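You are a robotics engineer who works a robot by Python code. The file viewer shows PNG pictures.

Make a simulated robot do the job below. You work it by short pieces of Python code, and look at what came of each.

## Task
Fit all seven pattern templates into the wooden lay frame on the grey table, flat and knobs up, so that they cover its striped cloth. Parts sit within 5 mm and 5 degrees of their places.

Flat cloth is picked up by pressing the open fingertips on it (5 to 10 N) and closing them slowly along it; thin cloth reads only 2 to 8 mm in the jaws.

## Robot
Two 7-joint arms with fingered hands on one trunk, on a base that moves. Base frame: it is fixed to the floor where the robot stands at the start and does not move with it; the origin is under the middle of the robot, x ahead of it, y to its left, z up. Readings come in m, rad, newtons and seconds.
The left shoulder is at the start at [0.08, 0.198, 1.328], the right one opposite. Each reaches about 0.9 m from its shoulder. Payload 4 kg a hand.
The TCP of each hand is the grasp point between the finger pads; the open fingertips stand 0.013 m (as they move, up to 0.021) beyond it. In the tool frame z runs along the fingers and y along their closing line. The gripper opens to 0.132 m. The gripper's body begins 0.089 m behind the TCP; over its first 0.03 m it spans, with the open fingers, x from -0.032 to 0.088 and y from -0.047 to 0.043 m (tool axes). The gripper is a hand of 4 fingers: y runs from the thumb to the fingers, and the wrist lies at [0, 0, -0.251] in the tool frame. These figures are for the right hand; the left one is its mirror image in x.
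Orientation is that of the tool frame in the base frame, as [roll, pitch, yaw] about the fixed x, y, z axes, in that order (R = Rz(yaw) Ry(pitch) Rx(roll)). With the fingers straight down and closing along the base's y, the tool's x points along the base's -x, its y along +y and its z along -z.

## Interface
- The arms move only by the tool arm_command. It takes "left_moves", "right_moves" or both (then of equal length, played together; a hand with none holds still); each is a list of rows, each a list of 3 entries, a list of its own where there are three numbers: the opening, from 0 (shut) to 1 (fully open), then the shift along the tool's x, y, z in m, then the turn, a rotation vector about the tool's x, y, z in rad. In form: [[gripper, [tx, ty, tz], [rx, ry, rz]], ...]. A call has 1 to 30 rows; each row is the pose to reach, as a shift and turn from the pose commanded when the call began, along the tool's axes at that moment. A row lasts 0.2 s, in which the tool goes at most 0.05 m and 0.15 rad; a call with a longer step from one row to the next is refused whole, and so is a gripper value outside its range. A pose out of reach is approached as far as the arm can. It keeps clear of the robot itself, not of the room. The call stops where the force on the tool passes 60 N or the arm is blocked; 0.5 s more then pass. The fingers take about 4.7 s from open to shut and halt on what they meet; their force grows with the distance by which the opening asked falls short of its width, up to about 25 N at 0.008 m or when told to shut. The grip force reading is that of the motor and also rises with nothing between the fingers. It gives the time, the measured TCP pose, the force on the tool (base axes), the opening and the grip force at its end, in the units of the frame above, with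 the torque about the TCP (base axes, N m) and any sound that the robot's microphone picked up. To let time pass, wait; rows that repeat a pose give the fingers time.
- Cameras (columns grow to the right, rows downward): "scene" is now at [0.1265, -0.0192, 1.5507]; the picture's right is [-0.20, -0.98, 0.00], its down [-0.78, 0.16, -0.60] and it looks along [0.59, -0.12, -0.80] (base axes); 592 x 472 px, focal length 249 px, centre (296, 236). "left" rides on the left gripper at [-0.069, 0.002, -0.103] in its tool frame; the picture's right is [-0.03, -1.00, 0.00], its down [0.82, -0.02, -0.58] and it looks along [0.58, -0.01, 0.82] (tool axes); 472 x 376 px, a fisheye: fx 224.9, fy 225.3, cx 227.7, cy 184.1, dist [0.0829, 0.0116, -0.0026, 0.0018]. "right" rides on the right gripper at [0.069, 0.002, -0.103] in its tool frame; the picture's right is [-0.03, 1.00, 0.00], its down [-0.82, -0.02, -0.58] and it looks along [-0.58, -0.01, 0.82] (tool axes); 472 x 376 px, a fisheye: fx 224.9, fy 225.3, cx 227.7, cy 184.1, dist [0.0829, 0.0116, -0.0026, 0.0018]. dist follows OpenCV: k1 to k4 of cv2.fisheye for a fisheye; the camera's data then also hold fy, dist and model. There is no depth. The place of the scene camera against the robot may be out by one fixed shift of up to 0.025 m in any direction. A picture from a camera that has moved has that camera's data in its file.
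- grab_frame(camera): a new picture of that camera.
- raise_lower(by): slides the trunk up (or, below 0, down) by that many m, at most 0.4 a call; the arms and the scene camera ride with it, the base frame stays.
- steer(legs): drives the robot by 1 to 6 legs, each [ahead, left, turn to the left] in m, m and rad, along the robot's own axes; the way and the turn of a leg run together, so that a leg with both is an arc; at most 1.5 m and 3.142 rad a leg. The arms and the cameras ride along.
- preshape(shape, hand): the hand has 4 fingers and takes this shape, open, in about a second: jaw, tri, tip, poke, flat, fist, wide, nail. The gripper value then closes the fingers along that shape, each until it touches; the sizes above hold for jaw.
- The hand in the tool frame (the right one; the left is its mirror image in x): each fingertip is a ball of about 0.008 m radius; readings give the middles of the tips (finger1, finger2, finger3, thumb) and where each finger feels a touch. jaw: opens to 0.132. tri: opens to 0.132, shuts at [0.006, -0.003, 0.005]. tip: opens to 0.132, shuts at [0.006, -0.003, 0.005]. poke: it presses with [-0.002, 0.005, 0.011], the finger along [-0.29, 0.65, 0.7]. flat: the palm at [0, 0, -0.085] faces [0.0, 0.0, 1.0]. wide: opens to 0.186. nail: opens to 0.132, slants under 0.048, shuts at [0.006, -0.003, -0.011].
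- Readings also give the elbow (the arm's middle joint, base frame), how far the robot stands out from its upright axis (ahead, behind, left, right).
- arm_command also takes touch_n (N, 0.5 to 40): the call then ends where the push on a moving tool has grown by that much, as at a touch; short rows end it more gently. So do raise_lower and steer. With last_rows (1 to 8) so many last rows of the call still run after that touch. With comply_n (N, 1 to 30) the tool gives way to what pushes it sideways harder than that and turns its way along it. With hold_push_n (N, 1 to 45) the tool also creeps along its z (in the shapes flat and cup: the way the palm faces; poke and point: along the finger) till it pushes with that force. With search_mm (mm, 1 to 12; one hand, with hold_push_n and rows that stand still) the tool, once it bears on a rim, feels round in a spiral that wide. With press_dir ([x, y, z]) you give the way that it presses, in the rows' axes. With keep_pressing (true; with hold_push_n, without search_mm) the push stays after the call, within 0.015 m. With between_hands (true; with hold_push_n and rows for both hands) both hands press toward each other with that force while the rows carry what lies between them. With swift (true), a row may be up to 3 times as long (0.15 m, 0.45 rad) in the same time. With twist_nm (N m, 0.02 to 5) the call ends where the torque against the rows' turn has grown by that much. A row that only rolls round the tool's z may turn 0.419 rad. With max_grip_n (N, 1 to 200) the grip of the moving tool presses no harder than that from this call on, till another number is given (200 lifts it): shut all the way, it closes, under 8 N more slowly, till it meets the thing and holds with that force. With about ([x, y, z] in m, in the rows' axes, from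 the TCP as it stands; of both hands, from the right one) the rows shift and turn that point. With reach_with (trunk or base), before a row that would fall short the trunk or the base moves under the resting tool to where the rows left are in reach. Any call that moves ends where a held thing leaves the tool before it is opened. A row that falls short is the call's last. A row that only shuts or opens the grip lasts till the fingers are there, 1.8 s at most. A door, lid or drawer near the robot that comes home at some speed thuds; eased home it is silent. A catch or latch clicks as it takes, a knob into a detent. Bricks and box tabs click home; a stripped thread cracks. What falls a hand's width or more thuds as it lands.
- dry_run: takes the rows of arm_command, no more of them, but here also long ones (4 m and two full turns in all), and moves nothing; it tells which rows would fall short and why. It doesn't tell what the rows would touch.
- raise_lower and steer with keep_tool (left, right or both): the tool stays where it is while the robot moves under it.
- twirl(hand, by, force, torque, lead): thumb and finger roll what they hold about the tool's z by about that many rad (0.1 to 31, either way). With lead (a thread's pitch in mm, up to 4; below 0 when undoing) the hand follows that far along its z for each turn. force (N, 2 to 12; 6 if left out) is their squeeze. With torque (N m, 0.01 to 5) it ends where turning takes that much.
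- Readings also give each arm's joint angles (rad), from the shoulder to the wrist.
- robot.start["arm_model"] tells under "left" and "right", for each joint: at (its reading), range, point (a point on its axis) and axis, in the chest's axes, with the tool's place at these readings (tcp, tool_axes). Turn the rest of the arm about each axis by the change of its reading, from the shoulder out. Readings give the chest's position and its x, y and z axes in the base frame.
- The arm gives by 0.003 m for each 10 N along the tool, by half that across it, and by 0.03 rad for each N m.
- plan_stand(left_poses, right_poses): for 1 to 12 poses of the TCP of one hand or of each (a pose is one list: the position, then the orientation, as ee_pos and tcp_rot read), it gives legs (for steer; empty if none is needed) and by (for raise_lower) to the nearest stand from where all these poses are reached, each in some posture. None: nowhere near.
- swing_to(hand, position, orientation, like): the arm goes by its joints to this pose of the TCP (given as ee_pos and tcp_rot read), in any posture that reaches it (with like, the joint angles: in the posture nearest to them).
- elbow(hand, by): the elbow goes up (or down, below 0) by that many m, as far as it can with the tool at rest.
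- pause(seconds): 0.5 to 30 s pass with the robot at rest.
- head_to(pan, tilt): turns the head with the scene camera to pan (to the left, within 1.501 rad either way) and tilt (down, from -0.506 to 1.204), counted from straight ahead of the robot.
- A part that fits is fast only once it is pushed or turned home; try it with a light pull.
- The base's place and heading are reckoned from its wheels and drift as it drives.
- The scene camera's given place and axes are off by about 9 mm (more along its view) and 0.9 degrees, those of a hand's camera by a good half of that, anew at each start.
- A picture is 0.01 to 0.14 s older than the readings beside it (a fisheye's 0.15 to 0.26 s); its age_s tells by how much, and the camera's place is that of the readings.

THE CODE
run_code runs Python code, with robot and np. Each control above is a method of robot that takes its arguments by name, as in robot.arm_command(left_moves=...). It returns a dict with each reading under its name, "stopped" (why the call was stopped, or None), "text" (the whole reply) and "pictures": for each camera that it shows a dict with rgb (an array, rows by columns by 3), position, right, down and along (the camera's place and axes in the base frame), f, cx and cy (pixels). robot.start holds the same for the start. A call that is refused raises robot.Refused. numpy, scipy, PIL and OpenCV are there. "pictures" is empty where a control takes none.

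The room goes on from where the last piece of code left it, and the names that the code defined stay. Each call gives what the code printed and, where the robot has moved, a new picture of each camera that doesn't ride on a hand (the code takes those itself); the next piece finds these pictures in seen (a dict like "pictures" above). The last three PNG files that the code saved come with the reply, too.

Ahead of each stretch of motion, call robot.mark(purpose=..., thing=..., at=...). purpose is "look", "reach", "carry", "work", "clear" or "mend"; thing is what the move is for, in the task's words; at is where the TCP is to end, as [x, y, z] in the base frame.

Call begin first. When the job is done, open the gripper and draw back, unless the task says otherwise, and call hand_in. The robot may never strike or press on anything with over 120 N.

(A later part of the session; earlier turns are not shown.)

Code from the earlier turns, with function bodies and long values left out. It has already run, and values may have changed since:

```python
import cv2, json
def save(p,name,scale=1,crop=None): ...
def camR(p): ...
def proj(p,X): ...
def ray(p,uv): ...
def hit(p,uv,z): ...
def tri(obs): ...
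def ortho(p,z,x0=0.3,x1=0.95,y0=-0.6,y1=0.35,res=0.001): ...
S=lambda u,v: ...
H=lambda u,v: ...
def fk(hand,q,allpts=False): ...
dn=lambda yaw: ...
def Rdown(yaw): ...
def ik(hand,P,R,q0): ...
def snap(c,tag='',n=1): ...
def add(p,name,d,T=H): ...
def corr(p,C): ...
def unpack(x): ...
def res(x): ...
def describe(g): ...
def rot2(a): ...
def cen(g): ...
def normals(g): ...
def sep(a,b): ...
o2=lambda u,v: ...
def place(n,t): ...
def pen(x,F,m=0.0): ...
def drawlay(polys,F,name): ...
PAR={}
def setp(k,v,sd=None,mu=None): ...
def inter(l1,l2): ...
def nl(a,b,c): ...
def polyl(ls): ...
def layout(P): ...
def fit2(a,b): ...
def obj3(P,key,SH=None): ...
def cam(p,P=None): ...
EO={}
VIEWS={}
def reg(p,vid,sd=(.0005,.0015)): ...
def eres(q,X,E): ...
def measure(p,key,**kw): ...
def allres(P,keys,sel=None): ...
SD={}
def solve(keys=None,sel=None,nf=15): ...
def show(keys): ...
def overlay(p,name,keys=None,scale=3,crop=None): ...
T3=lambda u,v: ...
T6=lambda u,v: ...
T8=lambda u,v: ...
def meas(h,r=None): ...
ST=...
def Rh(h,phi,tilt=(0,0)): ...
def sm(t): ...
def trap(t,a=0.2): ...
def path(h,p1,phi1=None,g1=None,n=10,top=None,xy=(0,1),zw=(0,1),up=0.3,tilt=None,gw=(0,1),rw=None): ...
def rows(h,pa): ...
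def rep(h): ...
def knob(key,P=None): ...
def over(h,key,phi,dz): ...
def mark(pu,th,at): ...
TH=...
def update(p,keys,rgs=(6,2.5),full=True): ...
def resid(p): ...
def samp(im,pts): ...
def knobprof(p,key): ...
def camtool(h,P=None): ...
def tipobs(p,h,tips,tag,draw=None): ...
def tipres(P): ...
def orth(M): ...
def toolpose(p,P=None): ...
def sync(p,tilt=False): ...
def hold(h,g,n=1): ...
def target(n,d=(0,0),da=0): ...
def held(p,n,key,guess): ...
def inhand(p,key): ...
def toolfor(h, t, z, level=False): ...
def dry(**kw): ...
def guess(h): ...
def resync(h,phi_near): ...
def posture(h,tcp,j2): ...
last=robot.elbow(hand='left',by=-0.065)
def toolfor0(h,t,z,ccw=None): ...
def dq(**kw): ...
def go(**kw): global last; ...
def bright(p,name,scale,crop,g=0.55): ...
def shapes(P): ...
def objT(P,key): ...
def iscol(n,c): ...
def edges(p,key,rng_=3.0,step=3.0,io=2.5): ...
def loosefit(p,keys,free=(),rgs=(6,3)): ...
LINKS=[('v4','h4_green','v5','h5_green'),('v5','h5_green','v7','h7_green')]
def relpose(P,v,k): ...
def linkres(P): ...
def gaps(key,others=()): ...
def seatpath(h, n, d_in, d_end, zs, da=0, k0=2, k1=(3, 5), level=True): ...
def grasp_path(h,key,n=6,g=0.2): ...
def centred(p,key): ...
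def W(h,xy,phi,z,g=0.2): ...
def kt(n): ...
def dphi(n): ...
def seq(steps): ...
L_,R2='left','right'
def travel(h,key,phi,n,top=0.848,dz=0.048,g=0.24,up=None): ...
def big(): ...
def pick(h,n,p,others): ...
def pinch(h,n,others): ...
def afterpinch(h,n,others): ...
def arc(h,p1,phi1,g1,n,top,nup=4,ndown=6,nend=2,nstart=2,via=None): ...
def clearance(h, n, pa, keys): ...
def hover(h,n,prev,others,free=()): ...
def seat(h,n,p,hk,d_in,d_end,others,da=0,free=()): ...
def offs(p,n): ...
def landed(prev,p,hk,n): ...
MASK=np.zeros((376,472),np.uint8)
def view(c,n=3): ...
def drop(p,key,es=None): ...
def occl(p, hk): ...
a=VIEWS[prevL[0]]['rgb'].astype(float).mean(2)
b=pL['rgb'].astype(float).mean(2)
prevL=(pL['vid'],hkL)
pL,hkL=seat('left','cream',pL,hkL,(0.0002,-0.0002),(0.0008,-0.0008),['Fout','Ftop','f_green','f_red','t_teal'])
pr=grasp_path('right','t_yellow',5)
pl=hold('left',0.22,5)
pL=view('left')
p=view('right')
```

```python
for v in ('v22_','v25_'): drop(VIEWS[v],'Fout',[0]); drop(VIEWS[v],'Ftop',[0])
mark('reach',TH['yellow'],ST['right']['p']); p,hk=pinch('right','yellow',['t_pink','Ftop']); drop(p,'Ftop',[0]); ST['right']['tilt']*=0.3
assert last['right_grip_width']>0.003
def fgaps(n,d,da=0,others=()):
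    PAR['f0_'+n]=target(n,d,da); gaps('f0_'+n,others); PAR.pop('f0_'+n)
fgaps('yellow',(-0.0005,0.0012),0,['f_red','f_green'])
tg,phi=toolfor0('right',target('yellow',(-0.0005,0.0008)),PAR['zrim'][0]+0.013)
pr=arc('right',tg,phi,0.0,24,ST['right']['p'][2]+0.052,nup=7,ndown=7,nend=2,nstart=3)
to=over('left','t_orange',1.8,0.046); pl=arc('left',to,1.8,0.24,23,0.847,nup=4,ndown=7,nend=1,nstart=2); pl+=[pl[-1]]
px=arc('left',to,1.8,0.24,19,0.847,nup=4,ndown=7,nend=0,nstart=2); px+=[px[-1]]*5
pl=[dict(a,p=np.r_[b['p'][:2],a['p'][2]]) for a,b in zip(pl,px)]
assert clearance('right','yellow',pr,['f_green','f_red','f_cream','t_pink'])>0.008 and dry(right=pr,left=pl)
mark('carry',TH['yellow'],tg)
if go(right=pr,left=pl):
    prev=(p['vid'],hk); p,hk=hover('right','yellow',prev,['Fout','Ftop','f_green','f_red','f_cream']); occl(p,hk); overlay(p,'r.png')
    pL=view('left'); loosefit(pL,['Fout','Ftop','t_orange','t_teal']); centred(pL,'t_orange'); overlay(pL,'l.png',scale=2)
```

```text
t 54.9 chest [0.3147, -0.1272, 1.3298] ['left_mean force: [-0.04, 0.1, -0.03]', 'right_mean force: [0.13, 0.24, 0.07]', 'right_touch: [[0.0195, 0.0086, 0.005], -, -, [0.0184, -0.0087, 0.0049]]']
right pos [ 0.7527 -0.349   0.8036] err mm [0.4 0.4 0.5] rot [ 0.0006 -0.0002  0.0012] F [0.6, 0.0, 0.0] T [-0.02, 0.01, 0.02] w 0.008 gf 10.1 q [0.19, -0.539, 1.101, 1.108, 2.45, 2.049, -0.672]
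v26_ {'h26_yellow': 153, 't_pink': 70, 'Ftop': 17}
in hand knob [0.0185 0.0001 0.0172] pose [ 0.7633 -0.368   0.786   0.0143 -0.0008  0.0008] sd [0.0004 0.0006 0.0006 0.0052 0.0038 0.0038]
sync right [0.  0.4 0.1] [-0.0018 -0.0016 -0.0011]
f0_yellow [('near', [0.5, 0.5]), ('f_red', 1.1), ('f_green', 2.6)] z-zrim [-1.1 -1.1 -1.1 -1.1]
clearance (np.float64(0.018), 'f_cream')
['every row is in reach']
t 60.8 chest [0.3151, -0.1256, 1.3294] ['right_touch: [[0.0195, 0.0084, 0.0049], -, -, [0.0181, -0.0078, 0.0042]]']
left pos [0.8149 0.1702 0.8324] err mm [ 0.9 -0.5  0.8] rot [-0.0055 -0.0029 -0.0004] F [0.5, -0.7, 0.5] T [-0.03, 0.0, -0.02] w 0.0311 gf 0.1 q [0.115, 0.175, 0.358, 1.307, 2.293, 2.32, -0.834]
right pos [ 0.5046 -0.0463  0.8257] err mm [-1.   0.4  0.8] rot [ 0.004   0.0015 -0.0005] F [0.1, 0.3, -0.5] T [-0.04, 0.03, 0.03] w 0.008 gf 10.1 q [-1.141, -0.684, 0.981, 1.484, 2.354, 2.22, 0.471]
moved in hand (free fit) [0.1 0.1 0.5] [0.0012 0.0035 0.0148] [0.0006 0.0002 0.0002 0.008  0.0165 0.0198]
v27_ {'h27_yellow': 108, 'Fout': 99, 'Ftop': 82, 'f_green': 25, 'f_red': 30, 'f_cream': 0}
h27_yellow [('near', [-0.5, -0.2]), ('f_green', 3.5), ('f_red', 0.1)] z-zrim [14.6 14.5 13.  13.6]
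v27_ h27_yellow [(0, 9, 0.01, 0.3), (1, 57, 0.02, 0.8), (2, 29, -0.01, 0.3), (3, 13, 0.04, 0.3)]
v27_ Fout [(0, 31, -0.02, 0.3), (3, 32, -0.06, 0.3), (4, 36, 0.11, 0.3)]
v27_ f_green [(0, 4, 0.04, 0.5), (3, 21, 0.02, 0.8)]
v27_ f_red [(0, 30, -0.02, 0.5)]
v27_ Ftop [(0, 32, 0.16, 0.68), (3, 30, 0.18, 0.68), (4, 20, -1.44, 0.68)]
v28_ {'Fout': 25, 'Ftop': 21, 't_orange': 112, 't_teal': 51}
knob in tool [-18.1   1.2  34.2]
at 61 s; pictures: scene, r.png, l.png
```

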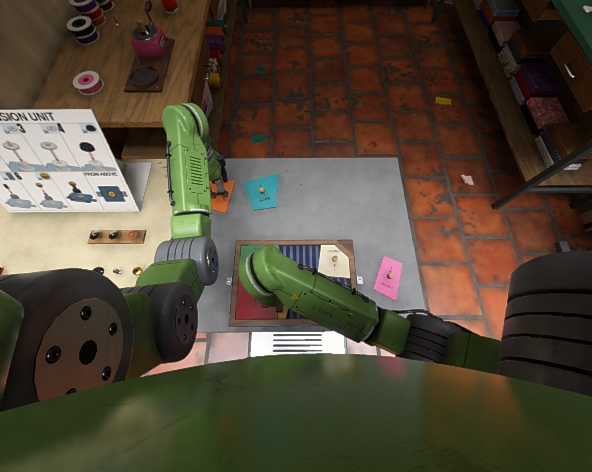

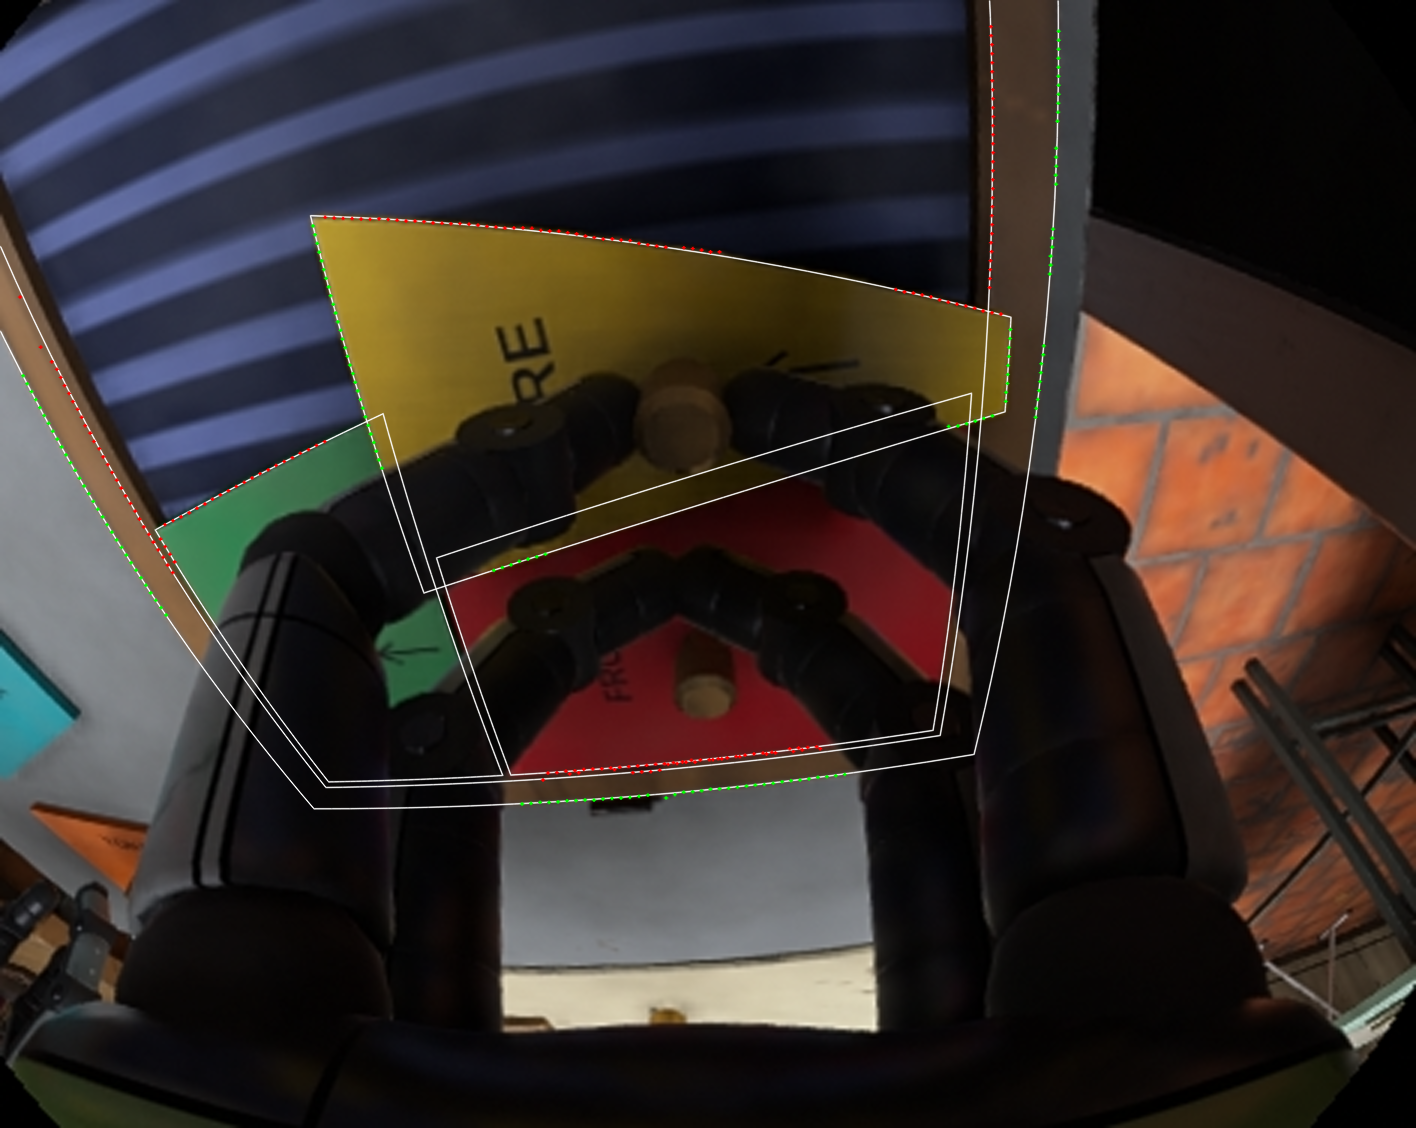

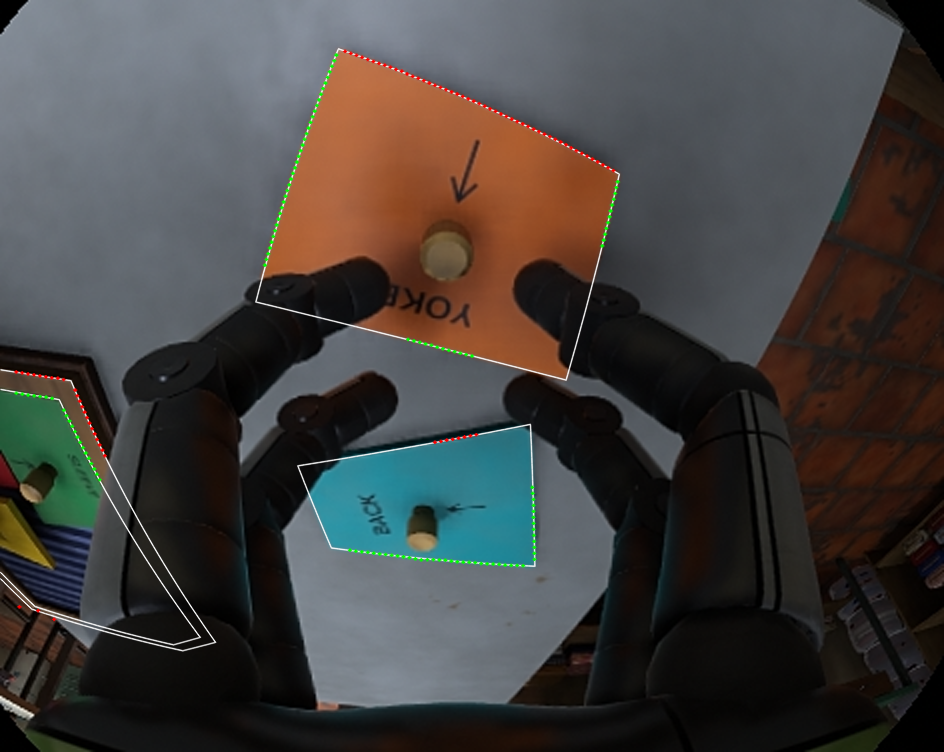

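```python
drop(p,'Ftop',[4]); drop(pL,'Ftop',[1]); drop(pL,'Fout',[1]); LINKS.append((*prev,p['vid'],hk)); big(); gaps(hk,['f_red','f_green']); print(PAR[hk],SD[hk],PAR['fpose'],PAR['f_red'])
fgaps('yellow',(-0.0001,0.0005),0,['f_red','f_green']); fgaps('yellow',(-0.0008,0.0017),0,['f_red','f_green'])
prev=(p['vid'],hk); p,hk=seat('right','yellow',p,hk,(-0.0001,0.0005),(-0.0008,0.0017),['Fout','Ftop','f_green','f_red']); bright(p,'r.png',3,None)
```

```text
(np.float64(838.9228199077261), 9896) 14
zt [0.7855] +- [0.0003]
zrim [0.7946] +- [0.0003]
zin [0.7935] +- [0.0003]
fdim [0.2112 0.3212 0.0405 0.0402] +- [0.0003 0.0004 0.0002 0.0002]
gap [0.0006 0.001 ] +- [0.0001 0.0002]
h27_yellow [('near', [-0.8, -0.6]), ('f_red', 0.3), ('f_green', 3.8)] z-zrim [14.  13.9 13.3 13.8]
[ 0.5169 -0.0645  0.8083  0.1159  0.0059  0.0033] [0.0004 0.0004 0.0004 0.004  0.0061 0.0061] [ 0.5502 -0.0926  0.1021] [0.4982 0.013  0.1015]
f0_yellow [('near', [0.9, 0.9]), ('f_red', 1.8), ('f_green', 2.2)] z-zrim [-1.1 -1.1 -1.1 -1.1]
f0_yellow [('near', [0.2, 0.2]), ('f_red', 0.5), ('f_green', 3.0)] z-zrim [-1.1 -1.1 -1.1 -1.1]
in hand knob [0.0186 0.0002 0.0168] pose [ 0.5169 -0.0645  0.8083  0.1159  0.0059  0.0033] sd [0.0004 0.0004 0.0004 0.004  0.0061 0.0061]
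sync right [-1.2 -0.1  0.3] [0.0042 0.0006 0.0023]
[[  1.7   0.1  -6.3]
 [  0.9   1.2 -14. ]] -0.013761570102297505 [-0.0042 -0.0023]
['every row is in reach']
t 63.5 chest [0.3152, -0.1257, 1.3294] ['right_touch: [[0.0194, 0.0082, 0.005], -, -, [0.0191, -0.0064, 0.0038]]', "stopped in row 10 (right hand): the force on the tool changed by as much as was asked; the commanded pose now lies on the row's line, as far along as the tool got"]
right pos [ 0.5044 -0.0454  0.8106] err mm [0. 0. 0.] rot [-0. -0.  0.] F [-0.1, -0.9, 1.4] T [-0.05, -0.01, 0.0] w 0.0083 gf 10.2 q [-1.145, -0.651, 0.935, 1.457, 2.377, 2.178, 0.508]
moved in hand (free fit) [0.1 0.  0.5] [ 0.0059 -0.0084  0.0035] [0.0006 0.0002 0.0002 0.0079 0.0167 0.0193]
v29_ {'h29_yellow': 112, 'Fout': 98, 'Ftop': 102, 'f_green': 21, 'f_red': 37}
h29_yellow [('near', [-0.1, 0.1]), ('f_green', 3.2), ('f_red', -0.1)] z-zrim [-1.1 -1.1 -0.6 -0.6]
v29_ h29_yellow [(0, 9, -0.01, 0.3), (1, 64, -0.13, 0.8), (2, 29, -0.01, 0.3), (3, 10, 0.02, 0.3)]
v29_ Fout [(0, 32, -0.05, 0.3), (3, 27, -0.03, 0.3), (4, 39, 0.12, 0.3)]
v29_ f_green [(0, 8, -0.0, 0.5), (3, 13, -0.03, 0.8)]
v29_ f_red [(0, 37, 0.05, 0.5)]
v29_ Ftop [(0, 42, 0.13, 0.68), (3, 30, 0.1, 0.68), (4, 30, -1.47, 0.68)]
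at 64 s; pictures: scene, r.png
```

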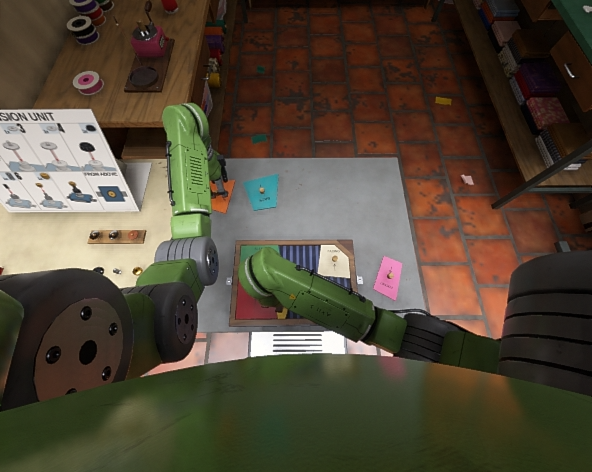

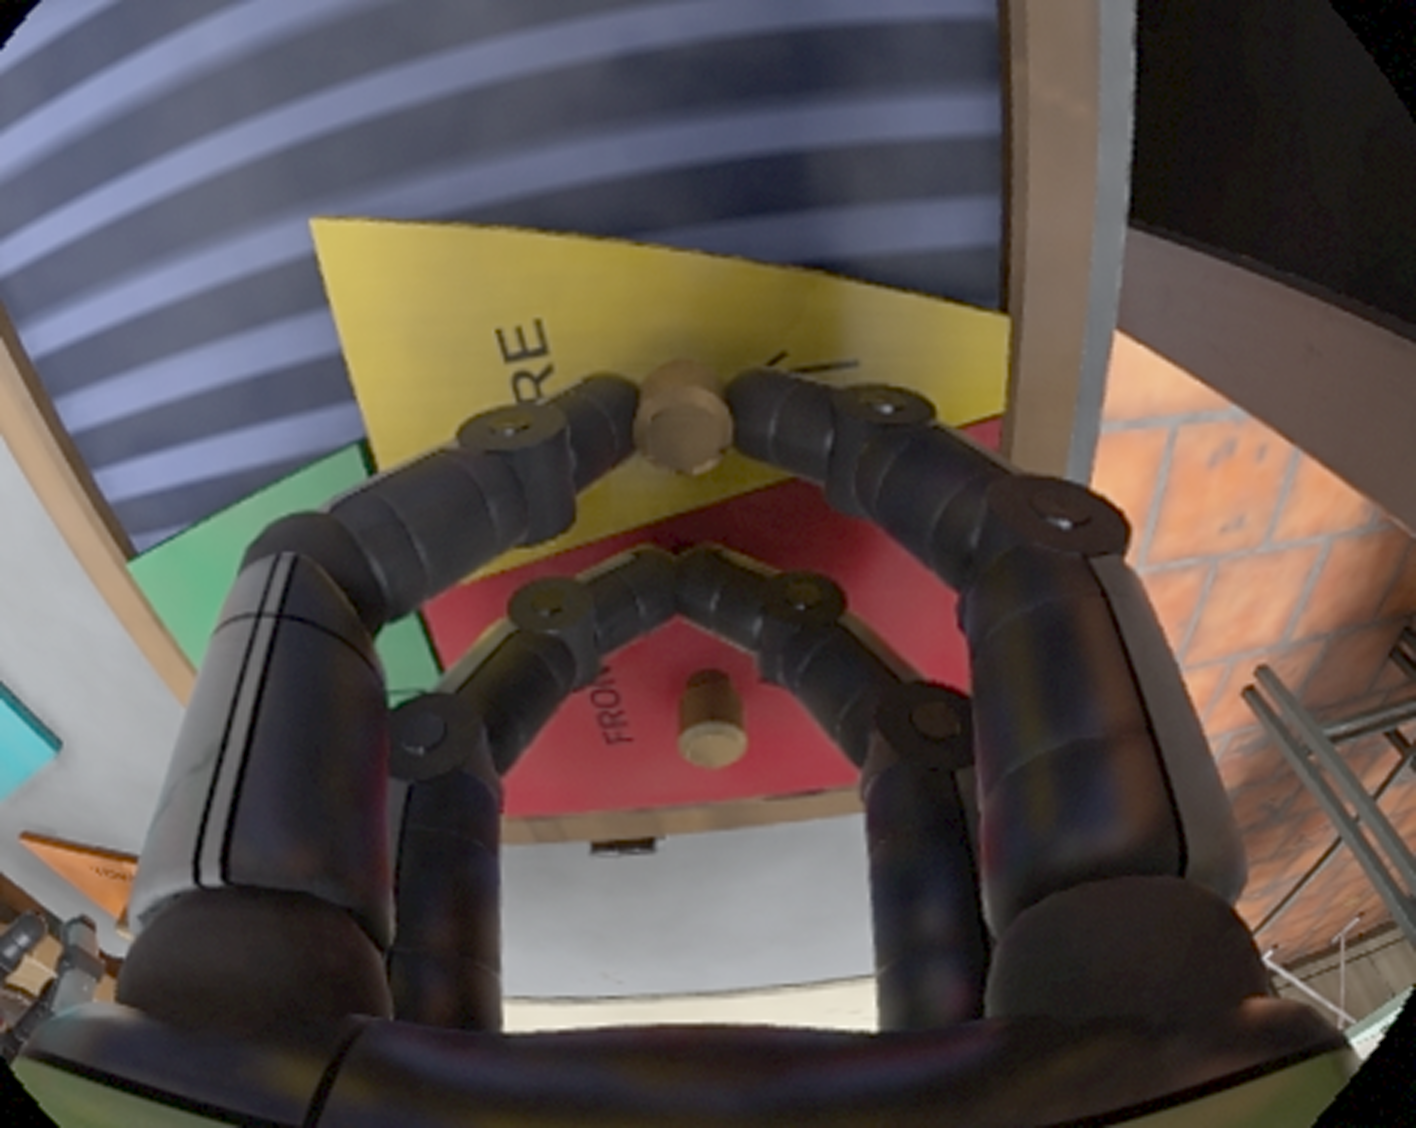

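```python
drop(p,'Ftop',[4]); landed(prev,p,hk,'yellow')
sync(pL,True); pl=grasp_path('left','t_orange',5); pr=hold('right',0.22,5); assert dry(left=pl,right=pr)
mark('clear',TH['yellow'],ST['right']['p']); go(left=pl,right=pr)
p=view('right'); loosefit(p,['Fout','Ftop','f_yellow','f_red','f_green'],['f_yellow']); drop(p,'Ftop',[4]); gaps('f_yellow',['f_red','f_green'])
pL=view('left'); loosefit(pL,['Fout','Ftop','t_orange','t_teal']); drop(pL,'Ftop',[1]); drop(pL,'Fout',[1]); print(offs(pL,'orange'))
overlay(pL,'l.png',scale=2)
for ph in (2.85,3.3,4.0,4.7):
  for d in ([0,0,0],[-0.012,0,0],[0,0,0.015],[0,0,0.03]):
    tp_=over('right','t_pink',ph,0.04)+d
    print(ph,d,dq(right=arc('right',tp_,ph,0.24,22,0.84,nup=4,ndown=8,nend=0,nstart=2,via=(0.04,0)))[:260])
```

```text
sync left [0.8 0.6 0.7] [-0.0042 -0.0092 -0.0015]
['every row is in reach']
t 65.0 chest [0.3151, -0.1256, 1.3294] []
left pos [0.814  0.1696 0.8023] err mm [ 0.1 -1.3 -0.8] rot [-0.0032  0.0007  0.0011] F [-0.3, 0.0, -0.1] T [0.01, 0.0, 0.0] w 0.0249 gf 0.1 q [0.113, 0.19, 0.288, 1.283, 2.377, 2.19, -0.75]
right pos [ 0.5061 -0.0457  0.8109] err mm [ 1.7 -0.3  0.3] rot [-0. -0.  0.] F [-0.1, 0.4, 0.7] T [-0.02, 0.02, 0.01] w 0.0302 gf 0.1 q [-1.141, -0.651, 0.935, 1.459, 2.379, 2.176, 0.506]
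v30_ {'Fout': 102, 'Ftop': 98, 'f_yellow': 93, 'f_red': 37, 'f_green': 15}
f_yellow [('near', [0.6, 0.8]), ('f_red', 0.3), ('f_green', 2.5)] z-zrim [-1.1 -1.1 -1.1 -1.1]
v31_ {'Fout': 24, 'Ftop': 20, 't_orange': 112, 't_teal': 70}
off mm [-1.  -0.4  0.2]
True
2.85 [0, 0, 0] right hand would fall short: row 17, 18, 19, 20, 21, 22 (row 17: the arm would meet the robot's body; short by 0.007 m and 0.035 rad; another posture of the arm reaches the last pose; with reach_with the robot looks for a place from which the rows are in reach
2.85 [-0.012, 0, 0] right hand would fall short: row 17, 18, 19, 20, 21, 22 (row 17: the arm would meet the robot's body; short by 0.007 m and 0.035 rad; the last pose is in reach with the trunk moved by -0.05 m; with reach_with the robot looks for a place from which the rows are
2.85 [0, 0, 0.015] right hand would fall short: row 17 (row 17: the arm would meet the robot's body; short by 0.007 m and 0.035 rad; another posture of the arm reaches the last pose; with reach_with the robot looks for a place from which the rows are in reach)
2.85 [0, 0, 0.03] every row is in reach
3.3 [0, 0, 0] right hand would fall short: row 18, 19, 20, 21, 22 (row 18: the arm would meet the robot's body; short by 0.016 m and 0.07 rad; another posture of the arm reaches the last pose; with reach_with the robot looks for a place from which the rows are in reach)
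3.3 [-0.012, 0, 0] right hand would fall short: row 18, 19, 20, 21, 22 (row 18: the arm would meet the robot's body; short by 0.017 m and 0.07 rad; the last pose is in reach with the trunk moved by -0.05 m; with reach_with the robot looks for a place from which the rows are in r
3.3 [0, 0, 0.015] every row is in reach
3.3 [0, 0, 0.03] every row is in reach
4.0 [0, 0, 0] right hand would fall short: row 18, 19, 20, 21, 22 (row 18: the arm would meet the robot's body; short by 0.007 m and 0.017 rad; the last pose is in reach with the trunk moved by -0.05 m; with reach_with the robot looks for a place from which the rows are in 
4.0 [-0.012, 0, 0] right hand would fall short: row 18, 19, 20, 21, 22 (row 18: the arm would meet the robot's body; short by 0.007 m and 0.017 rad; no clear posture reaches the last pose from here; it does with the base 0.0 m ahead and 0.1 to the left; it does with the tool tur
4.0 [0, 0, 0.015] right hand would fall short: row 18, 19, 20, 21, 22 (row 18: the arm would meet the robot's body; short by 0.007 m and 0.017 rad; the last pose is in reach with the trunk moved by -0.05 m; with reach_with the robot looks for a place from which the rows are in 
4.0 [0, 0, 0.03] right hand would fall short: row 18, 19, 20, 21, 22 (row 18: the arm would meet the robot's body; short by 0.007 m and 0.017 rad; another posture of the arm reaches the last pose; with reach_with the robot looks for a place from which the rows are in reach)
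4.7 [0, 0, 0] right hand would fall short: row 18, 19, 20, 21, 22 (row 18: the arm would meet the robot's body; short by 0.003 m and 0.0 rad; no clear posture reaches the last pose from here; it does with the base 0.0 m ahead and 0.1 to the left; it does with the tool turne
4.7 [-0.012, 0, 0] right hand would fall short: row 18, 19, 20, 21, 22 (row 18: the arm would meet the robot's body; short by 0.006 m and 0.0 rad; no clear posture reaches the last pose from here; it does with the base 0.0 m ahead and 0.1 to the left; it does with the tool turne
4.7 [0, 0, 0.015] right hand would fall short: row 18, 19, 20, 21, 22 (row 18: the arm would meet the robot's body; short by 0.003 m and 0.0 rad; no clear posture reaches the last pose from here; it does with the base 0.0 m ahead and 0.1 to the left; it does with the tool turne
4.7 [0, 0, 0.03] right hand would fall short: row 18, 19, 20, 21, 22 (row 18: the arm would meet the robot's body; short by 0.003 m and 0.0 rad; no clear posture reaches the last pose from here; it does with the base 0.0 m ahead and 0.1 to the left; it does with the tool turne
at 65 s; pictures: scene, l.png
```

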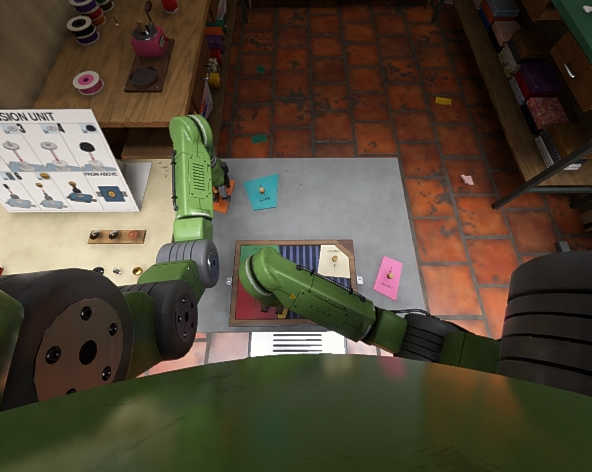

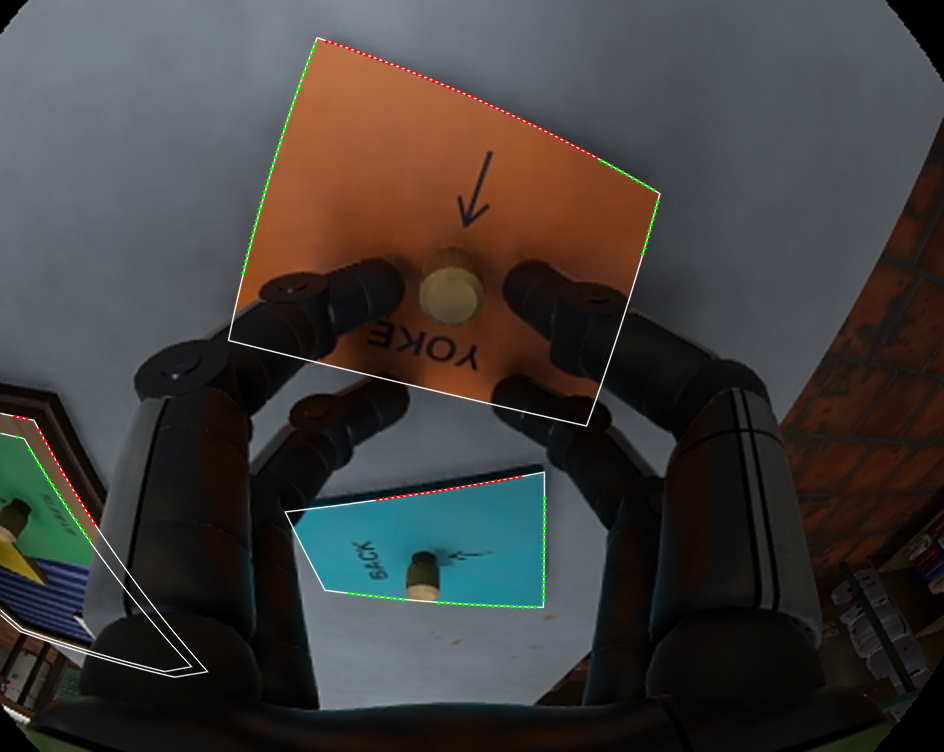

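```python
mark('reach',TH['orange'],ST['left']['p']); pL,hkL=pinch('left','orange',['t_teal','Ftop','Fout']); drop(pL,'Ftop',[1]); drop(pL,'Fout',[1]); ST['left']['tilt']*=0.4
assert last['left_grip_width']>0.003
fgaps('orange',(0.0002,0),0,['f_cream','f_green','f_yellow'])
tg,phi=toolfor0('left',target('orange',(0.0002,0)),PAR['zrim'][0]+0.012,True)
pl=arc('left',tg,phi,0.0,23,ST['left']['p'][2]+0.052,nup=6,ndown=7,nend=2,nstart=2)
SHIFT=np.r_[rot2(0.097)@[-0.13,-0.05],0]
park=over('right','t_pink',4.7,0.056)-SHIFT; print(park)
pr=arc('right',park,4.7,0.24,17,0.847,nup=4,ndown=6,nend=0,nstart=2); pr+=[pr[-1]]*6
assert clearance('left','orange',pl,['f_green','f_red','f_cream','f_yellow','t_teal'])>0.008 and dry(right=pr,left=pl)
mark('carry',TH['orange'],tg)
if go(right=pr,left=pl):
    prevL=(pL['vid'],hkL); pL,hkL=hover('left','orange',prevL,['Fout','Ftop','f_green','f_red','f_cream','f_yellow','t_teal']); occl(pL,hkL); overlay(pL,'l.png')
    p=view('right'); loosefit(p,['Fout','Ftop','t_pink','f_cream',hkL]); overlay(p,'r.png',scale=2)
```

```text
t 66.6 chest [0.3151, -0.1255, 1.3294] ['left_mean force: [-0.09, 0.08, 0.29]', 'left_touch: [[-0.0185, 0.0096, 0.0046], -, -, [-0.0191, -0.0072, 0.0046]]', 'right_mean force: [-0.03, -0.01, -0.04]']
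left pos [0.8137 0.17   0.8022] err mm [-0.2 -0.9 -0.9] rot [-0.0032  0.0007  0.0011] F [-0.4, 0.5, 0.3] T [0.03, 0.02, -0.02] w 0.0059 gf 9.6 q [0.115, 0.19, 0.29, 1.283, 2.377, 2.19, -0.752]
v32_ {'h32_orange': 146, 't_teal': 70, 'Ftop': 21, 'Fout': 24}
in hand knob [-0.0194  0.001   0.0172] pose [ 0.8066  0.187   0.7865 -1.6262  0.0017 -0.0006] sd [0.0006 0.0004 0.0004 0.0038 0.0034 0.0035]
sync left [-0.8 -0.6  0.7] [ 0.0005 -0.0049 -0.    ]
f0_orange [('far', [0.8, 0.8]), ('f_cream', 1.9), ('f_green', 2.0), ('f_yellow', 1.4)] z-zrim [-1.1 -1.1 -1.1 -1.1]
[ 0.7122 -0.2852  0.8415]
clearance (np.float64(0.0174), 'f_green')
['every row is in reach']
t 71.5 chest [0.3142, -0.1264, 1.3284] ['left_touch: [[-0.019, 0.0104, 0.0049], -, -, [-0.019, -0.0057, 0.0055]]']
left pos [ 0.6311 -0.0951  0.8233] err mm [ 0.6 -0.3 -0.4] rot [-0.0047  0.0046  0.0018] F [0.4, -0.5, 0.5] T [0.04, -0.03, -0.01] w 0.0057 gf 10.1 q [-0.682, -0.103, 0.07, 1.99, 2.115, 2.562, 1.515]
right pos [ 0.7124 -0.2873  0.8403] err mm [ 0.2 -2.1 -1.2] rot [ 0.0049 -0.0057 -0.0108] F [0.3, -0.1, -0.2] T [0.01, 0.0, 0.0] w 0.0321 gf 0.0 q [0.005, -0.719, 1.157, 1.333, 2.368, 2.203, -0.665]
moved in hand (free fit) [0.1 0.  0.4] [-0.0084 -0.0001 -0.0017] [0.0001 0.0001 0.0002 0.0022 0.0059 0.0046]
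v33_ {'h33_orange': 137, 'Fout': 60, 'Ftop': 76, 'f_green': 56, 'f_red': 78, 'f_cream': 67, 'f_yellow': 96, 't_teal': 48}
h33_orange [('far', [-0.7, -0.5]), ('f_green', 3.5), ('f_cream', 0.8), ('f_yellow', 2.9)] z-zrim [14.8 14.3 11.7 12.8]
v33_ h33_orange [(0, 49, -0.02, 0.3), (1, 3, 0.03, 0.3), (2, 24, 0.01, 0.3), (3, 61, 0.02, 0.3)]
v33_ Fout [(2, 28, 0.04, 0.3), (3, 2, -0.04, 0.3), (4, 30, 0.03, 0.3)]
v33_ f_green [(1, 14, 0.06, 0.5), (2, 42, 0.14, 0.5)]
v33_ f_red [(0, 16, 0.04, 0.5), (2, 37, 0.49, 0.5), (3, 25, 0.29, 0.5)]
v33_ f_cream [(0, 9, 0.09, 0.5), (2, 10, -0.02, 0.5), (3, 24, -0.04, 0.5), (4, 24, 0.1, 0.5)]
v33_ f_yellow [(1, 18, -0.05, 0.8), (2, 41, -0.11, 0.5), (3, 37, 0.27, 0.5)]
v33_ t_teal [(0, 14, 0.07, 0.45), (1, 14, -0.06, 0.45), (2, 20, 0.01, 0.3)]
v33_ Ftop [(1, 24, 0.0, 0.68), (2, 23, -0.11, 0.68), (3, 8, -0.21, 0.68), (4, 21, -0.03, 0.68)]
v34_ {'Fout': 62, 'Ftop': 0, 't_pink': 83, 'f_cream': 0, 'h33_orange': 22}
at 72 s; pictures: scene, l.png, r.png
```

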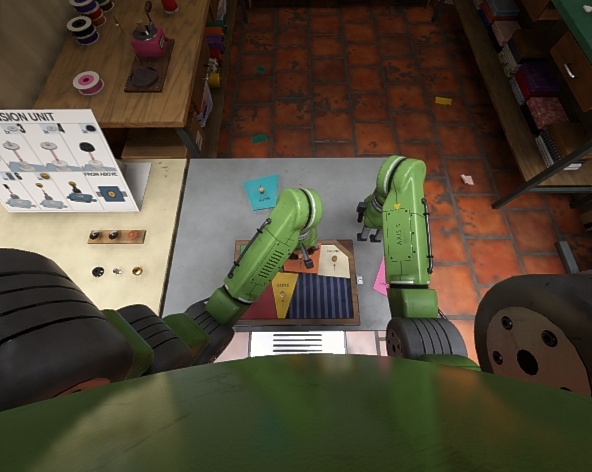

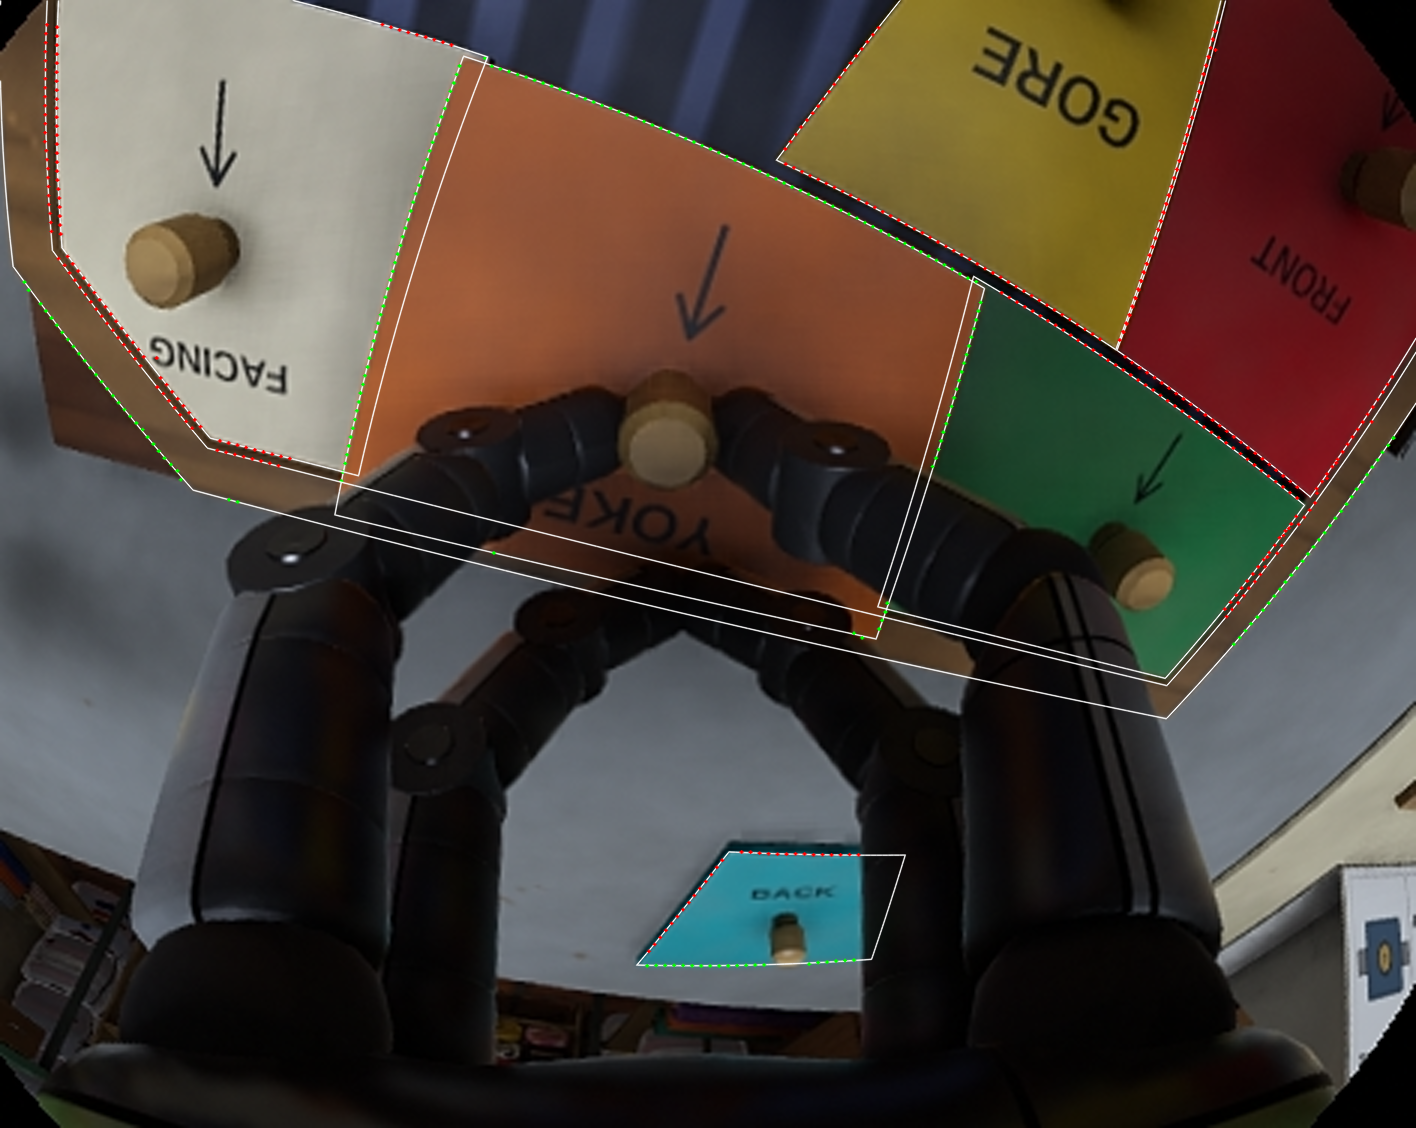

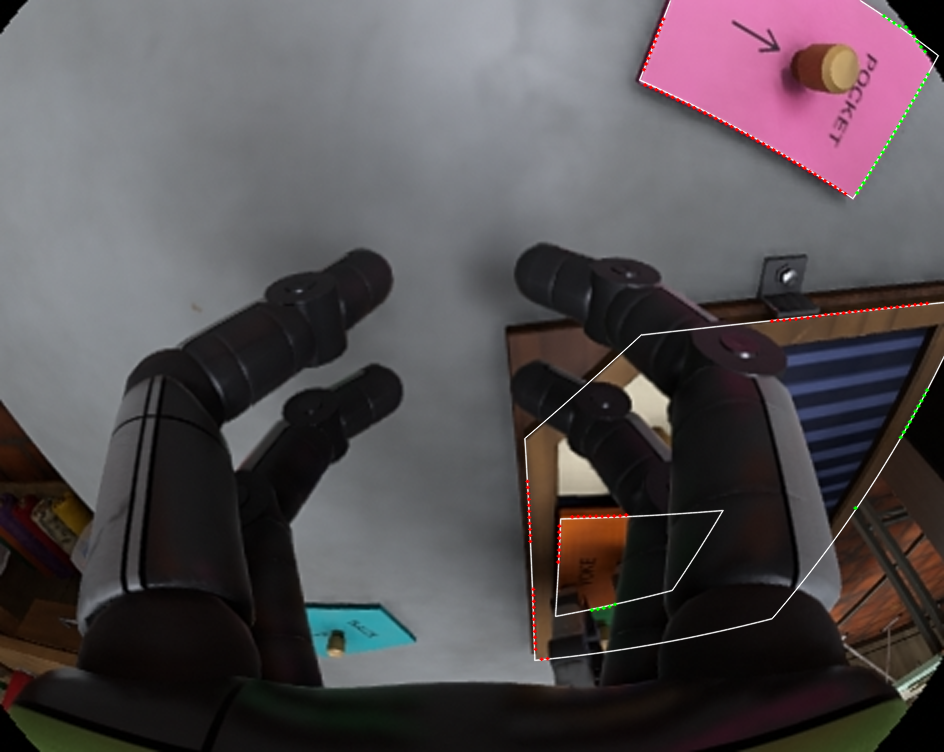

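```python
drop(p,'t_pink',[1]) if False else None
resid(p)
LINKS.append((*prevL,pL['vid'],hkL)); big(); FL=['f_green','f_red','f_cream','f_yellow']; gaps(hkL,FL); print(PAR[hkL],SD[hkL],PAR['fpose'])
for k in FL: gaps(k,FL)
fgaps('orange',(0.0005,0.0001),0,FL)
```

```text
v34_ Fout [(0, 11, -0.07, 0.3), (1, 27, 0.09, 0.45), (3, 22, -0.18, 0.87), (4, 2, -0.22, 0.45)]
v34_ t_pink [(0, 24, 0.08, 0.3), (1, 10, 0.11, 0.3), (2, 10, 0.04, 0.45), (3, 39, 0.51, 0.8)]
v34_ h33_orange [(0, 10, 0.79, 0.45), (1, 7, 0.25, 0.8), (2, 5, 0.47, 0.3)]
(np.float64(910.7129352955078), 11886) 32
zt [0.7854] +- [0.0002]
zrim [0.7945] +- [0.0002]
zin [0.7934] +- [0.0003]
fdim [0.2113 0.3213 0.0405 0.0402] +- [0.0003 0.0004 0.0001 0.0002]
gap [0.0006 0.001 ] +- [0.0001 0.0002]
h33_orange [('far', [-0.8, -0.5]), ('f_green', 3.6), ('f_cream', 0.4), ('f_yellow', 2.9)] z-zrim [13.9 13.  12.2 13.2]
[ 0.6167 -0.1052  0.8075  0.1049 -0.0075  0.0102] [0.0003 0.0003 0.0003 0.0025 0.003  0.0047] [ 0.5501 -0.0925  0.1025]
f_green [('far', [0.0, -0.0]), ('left', [-0.0, -0.1]), ('f_red', 2.5), ('f_yellow', 2.4)] z-zrim [-1. -1. -1. -1.]
f_red [('near', [0.6, 0.4]), ('left', [0.1, -0.1]), ('f_green', 2.5), ('f_yellow', -0.1)] z-zrim [-1. -1. -1. -1.]
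f_cream [('right', [0.2, 0.1]), ('chamfer', [-0.2, -0.1]), ('far', [0.2, 0.2])] z-zrim [-1. -1. -1. -1. -1.]
f_yellow [('near', [0.6, 0.8]), ('f_green', 2.4), ('f_red', -0.1)] z-zrim [-1. -1. -1. -1.]
f0_orange [('far', [0.5, 0.5]), ('f_green', 1.9), ('f_cream', 1.9), ('f_yellow', 1.6)] z-zrim [-1. -1. -1. -1.]
at 72 s; pictures: none, as the robot has not moved
```

```python
prevL=(pL['vid'],hkL); pL,hkL=seat('left','orange',pL,hkL,(0.0006,0.0001),(0.001,0.0001),['Fout','Ftop','t_teal']+FL); bright(pL,'l.png',3,None)
```

```text
in hand knob [-0.0193  0.0013  0.017 ] pose [ 0.6167 -0.1052  0.8075  0.1049 -0.0075  0.0102] sd [0.0003 0.0003 0.0003 0.0025 0.003  0.0047]
sync left [ 1.4 -1.   0.8] [-0.0034  0.0047  0.0027]
[[ -1.3   1.4  -5.4]
 [ -0.9   1.4 -13.1]] -0.0024407874486866987 [ 0.0053 -0.0072]
['every row is in reach']
t 74.1 chest [0.3142, -0.1264, 1.3284] ['left_touch: [[-0.0191, 0.0102, 0.0052], -, -, [-0.0193, -0.0059, 0.0052]]', "stopped in row 10 (left hand): the force on the tool changed by as much as was asked; the commanded pose now lies on the row's line, as far along as the tool got"]
left pos [ 0.6305 -0.0946  0.809 ] err mm [0. 0. 0.] rot [0. 0. 0.] F [0.6, -0.6, -0.1] T [-0.01, 0.0, 0.01] w 0.0057 gf 10.2 q [-0.689, -0.098, 0.037, 1.976, 2.175, 2.47, 1.588]
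moved in hand (free fit) [-0.1  0.2  0.1] [-0.008  -0.0048 -0.0009] [0.0002 0.0004 0.0005 0.0028 0.0175 0.0108]
v35_ {'h35_orange': 131, 'Fout': 47, 'Ftop': 56, 't_teal': 50, 'f_green': 70, 'f_red': 75, 'f_cream': 87, 'f_yellow': 105}
h35_orange [('far', [0.4, 0.4]), ('f_green', 2.1), ('f_cream', 1.7), ('f_yellow', 1.7)] z-zrim [-1.4 -1.5 -1.5 -1.4]
v35_ h35_orange [(0, 44, -0.02, 0.3), (1, 2, -0.02, 0.3), (2, 23, -0.0, 0.3), (3, 62, -0.04, 0.8)]
v35_ Fout [(2, 20, 0.1, 0.3), (3, 1, 0.02, 0.3), (4, 26, 0.06, 0.3)]
v35_ t_teal [(0, 14, 0.06, 0.45), (1, 14, 0.11, 0.45), (2, 22, 0.02, 0.3)]
v35_ f_green [(1, 16, 0.08, 0.5), (2, 44, 0.05, 0.64), (3, 10, -0.06, 0.5)]
v35_ f_red [(0, 10, 0.16, 0.5), (2, 40, 0.32, 0.5), (3, 25, 0.07, 0.5)]
v35_ f_cream [(0, 9, -0.02, 0.5), (1, 42, 0.33, 0.5), (2, 12, 0.15, 0.8), (4, 24, 0.13, 0.5)]
v35_ f_yellow [(1, 19, 0.37, 0.8), (2, 45, -0.01, 0.5), (3, 41, -0.04, 0.5)]
v35_ Ftop [(2, 24, 0.01, 0.68), (3, 7, -0.16, 0.68), (4, 25, -0.19, 0.68)]
at 74 s; pictures: scene, l.png
```

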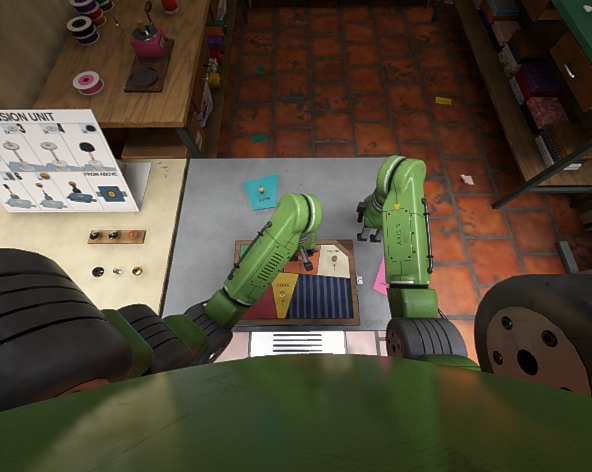

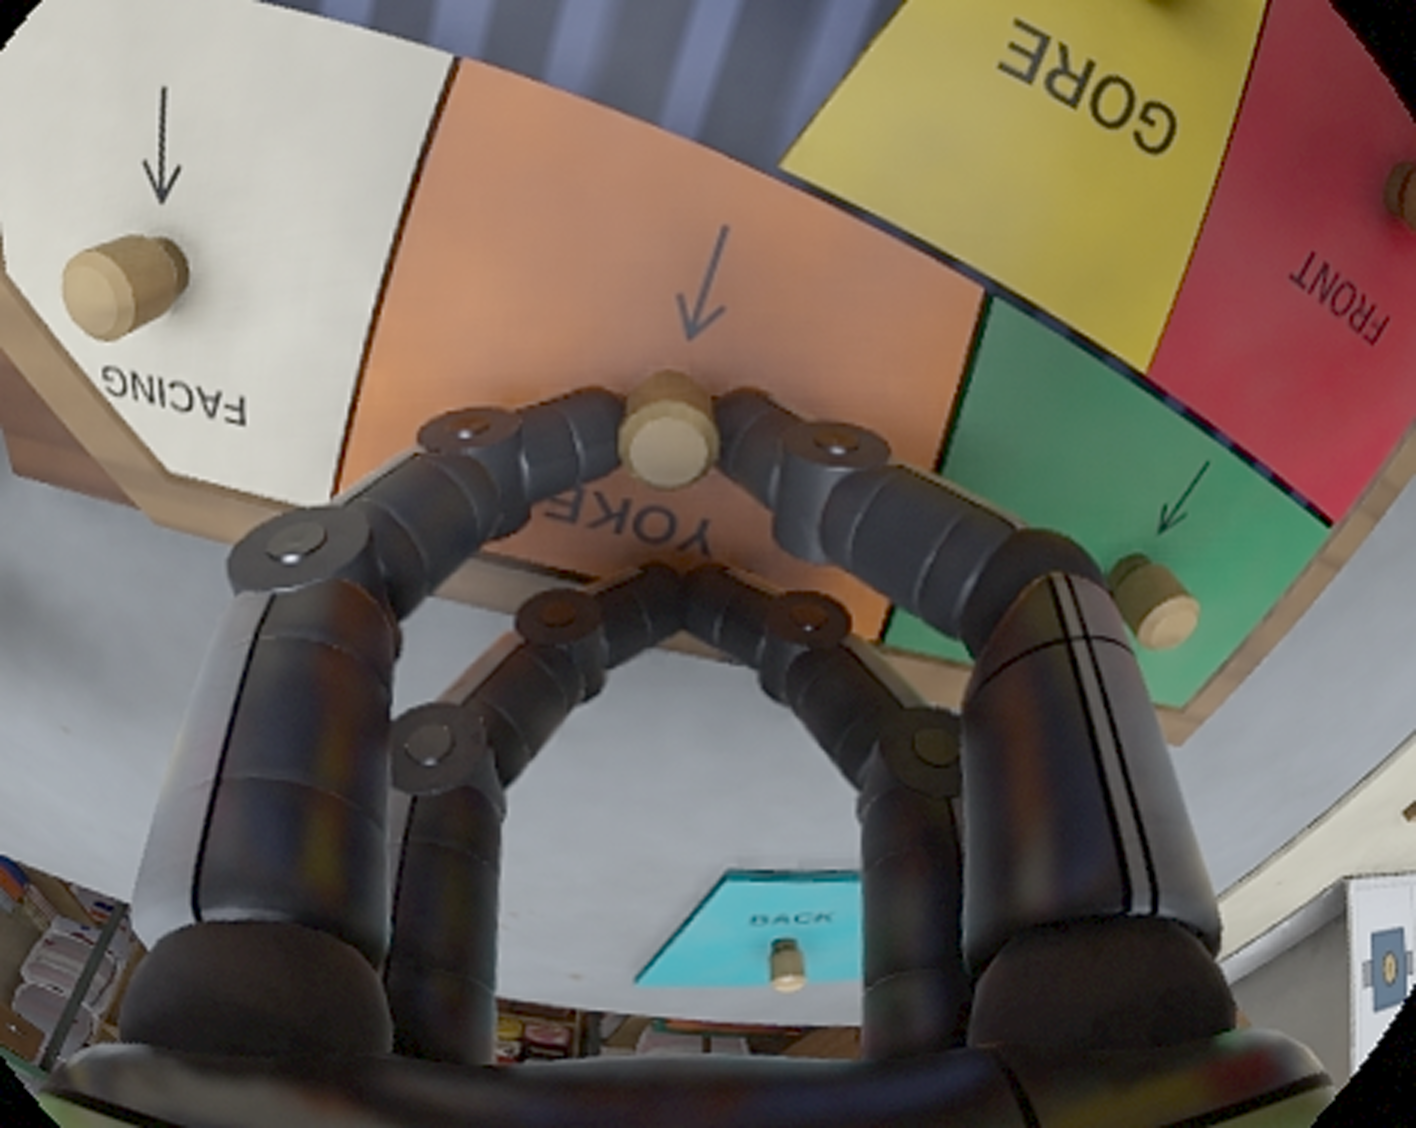

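```python
landed(prevL,pL,hkL,'orange'); FL.append('f_orange')
for dy in (0,-0.03):
    k=kt('teal')+[0,dy]; r_=dq(**seq([(L_,W(L_,kt('orange'),3.53,.85)),(L_,W(L_,knob('t_teal'),3.8,.83)),(L_,W(L_,knob('t_teal'),3.8,.803)),(L_,W(L_,[0.67,-0.05],2.1,.855)),(L_,W(L_,k,0.38,.85)),(L_,W(L_,k,0.38,.81))])); print(r_); assert 'short' not in r_
mark('clear',TH['orange'],ST['left']['p']); go(left=hold('left',0.22))
pL=view('left'); loosefit(pL,['Fout','Ftop','t_teal']+FL,['f_orange']); gaps('f_orange',FL)
tt=over('left','t_teal',3.8,0.046); pl=arc('left',tt,3.8,0.24,15,0.847,nup=4,ndown=6,nend=1,nstart=2); assert dry(left=pl)
mark('reach',TH['teal'],tt); go(left=pl)
pL=view('left'); loosefit(pL,['Fout','t_teal']); centred(pL,'t_teal'); overlay(pL,'l.png',scale=2)
```

```text
every row is in reach
every row is in reach
t 75.4 chest [0.3142, -0.1264, 1.3284] ['left_mean force: [0.22, -0.22, 0.1]', 'right_mean force: [-0.02, 0.31, 0.09]']
left pos [ 0.6311 -0.0937  0.8092] err mm [0.6 0.9 0.2] rot [ 0.0004 -0.0009  0.    ] F [-0.5, 0.5, 0.6] T [-0.01, 0.01, -0.05] w 0.0287 gf 0.0 q [-0.688, -0.099, 0.035, 1.976, 2.176, 2.466, 1.59]
v36_ {'Fout': 49, 'Ftop': 53, 't_teal': 51, 'f_green': 70, 'f_red': 76, 'f_cream': 86, 'f_yellow': 105, 'f_orange': 114}
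f_orange [('far', [0.7, 0.7]), ('f_green', 1.6), ('f_cream', 2.1), ('f_yellow', 1.4)] z-zrim [-1. -1. -1. -1.]
['every row is in reach']
t 78.7 chest [0.3144, -0.1263, 1.3301] []
left pos [0.8465 0.0521 0.8326] err mm [1.2 0.2 1.2] rot [-0.0033 -0.     -0.0024] F [0.0, -0.1, -0.4] T [0.01, -0.01, 0.0] w 0.0321 gf 0.0 q [-0.15, 0.41, 0.01, 1.422, 2.276, 2.337, 1.415]
v37_ {'Fout': 0, 't_teal': 107}
knob in tool [-18.1  -0.2  34. ]
at 79 s; pictures: scene, l.png
```

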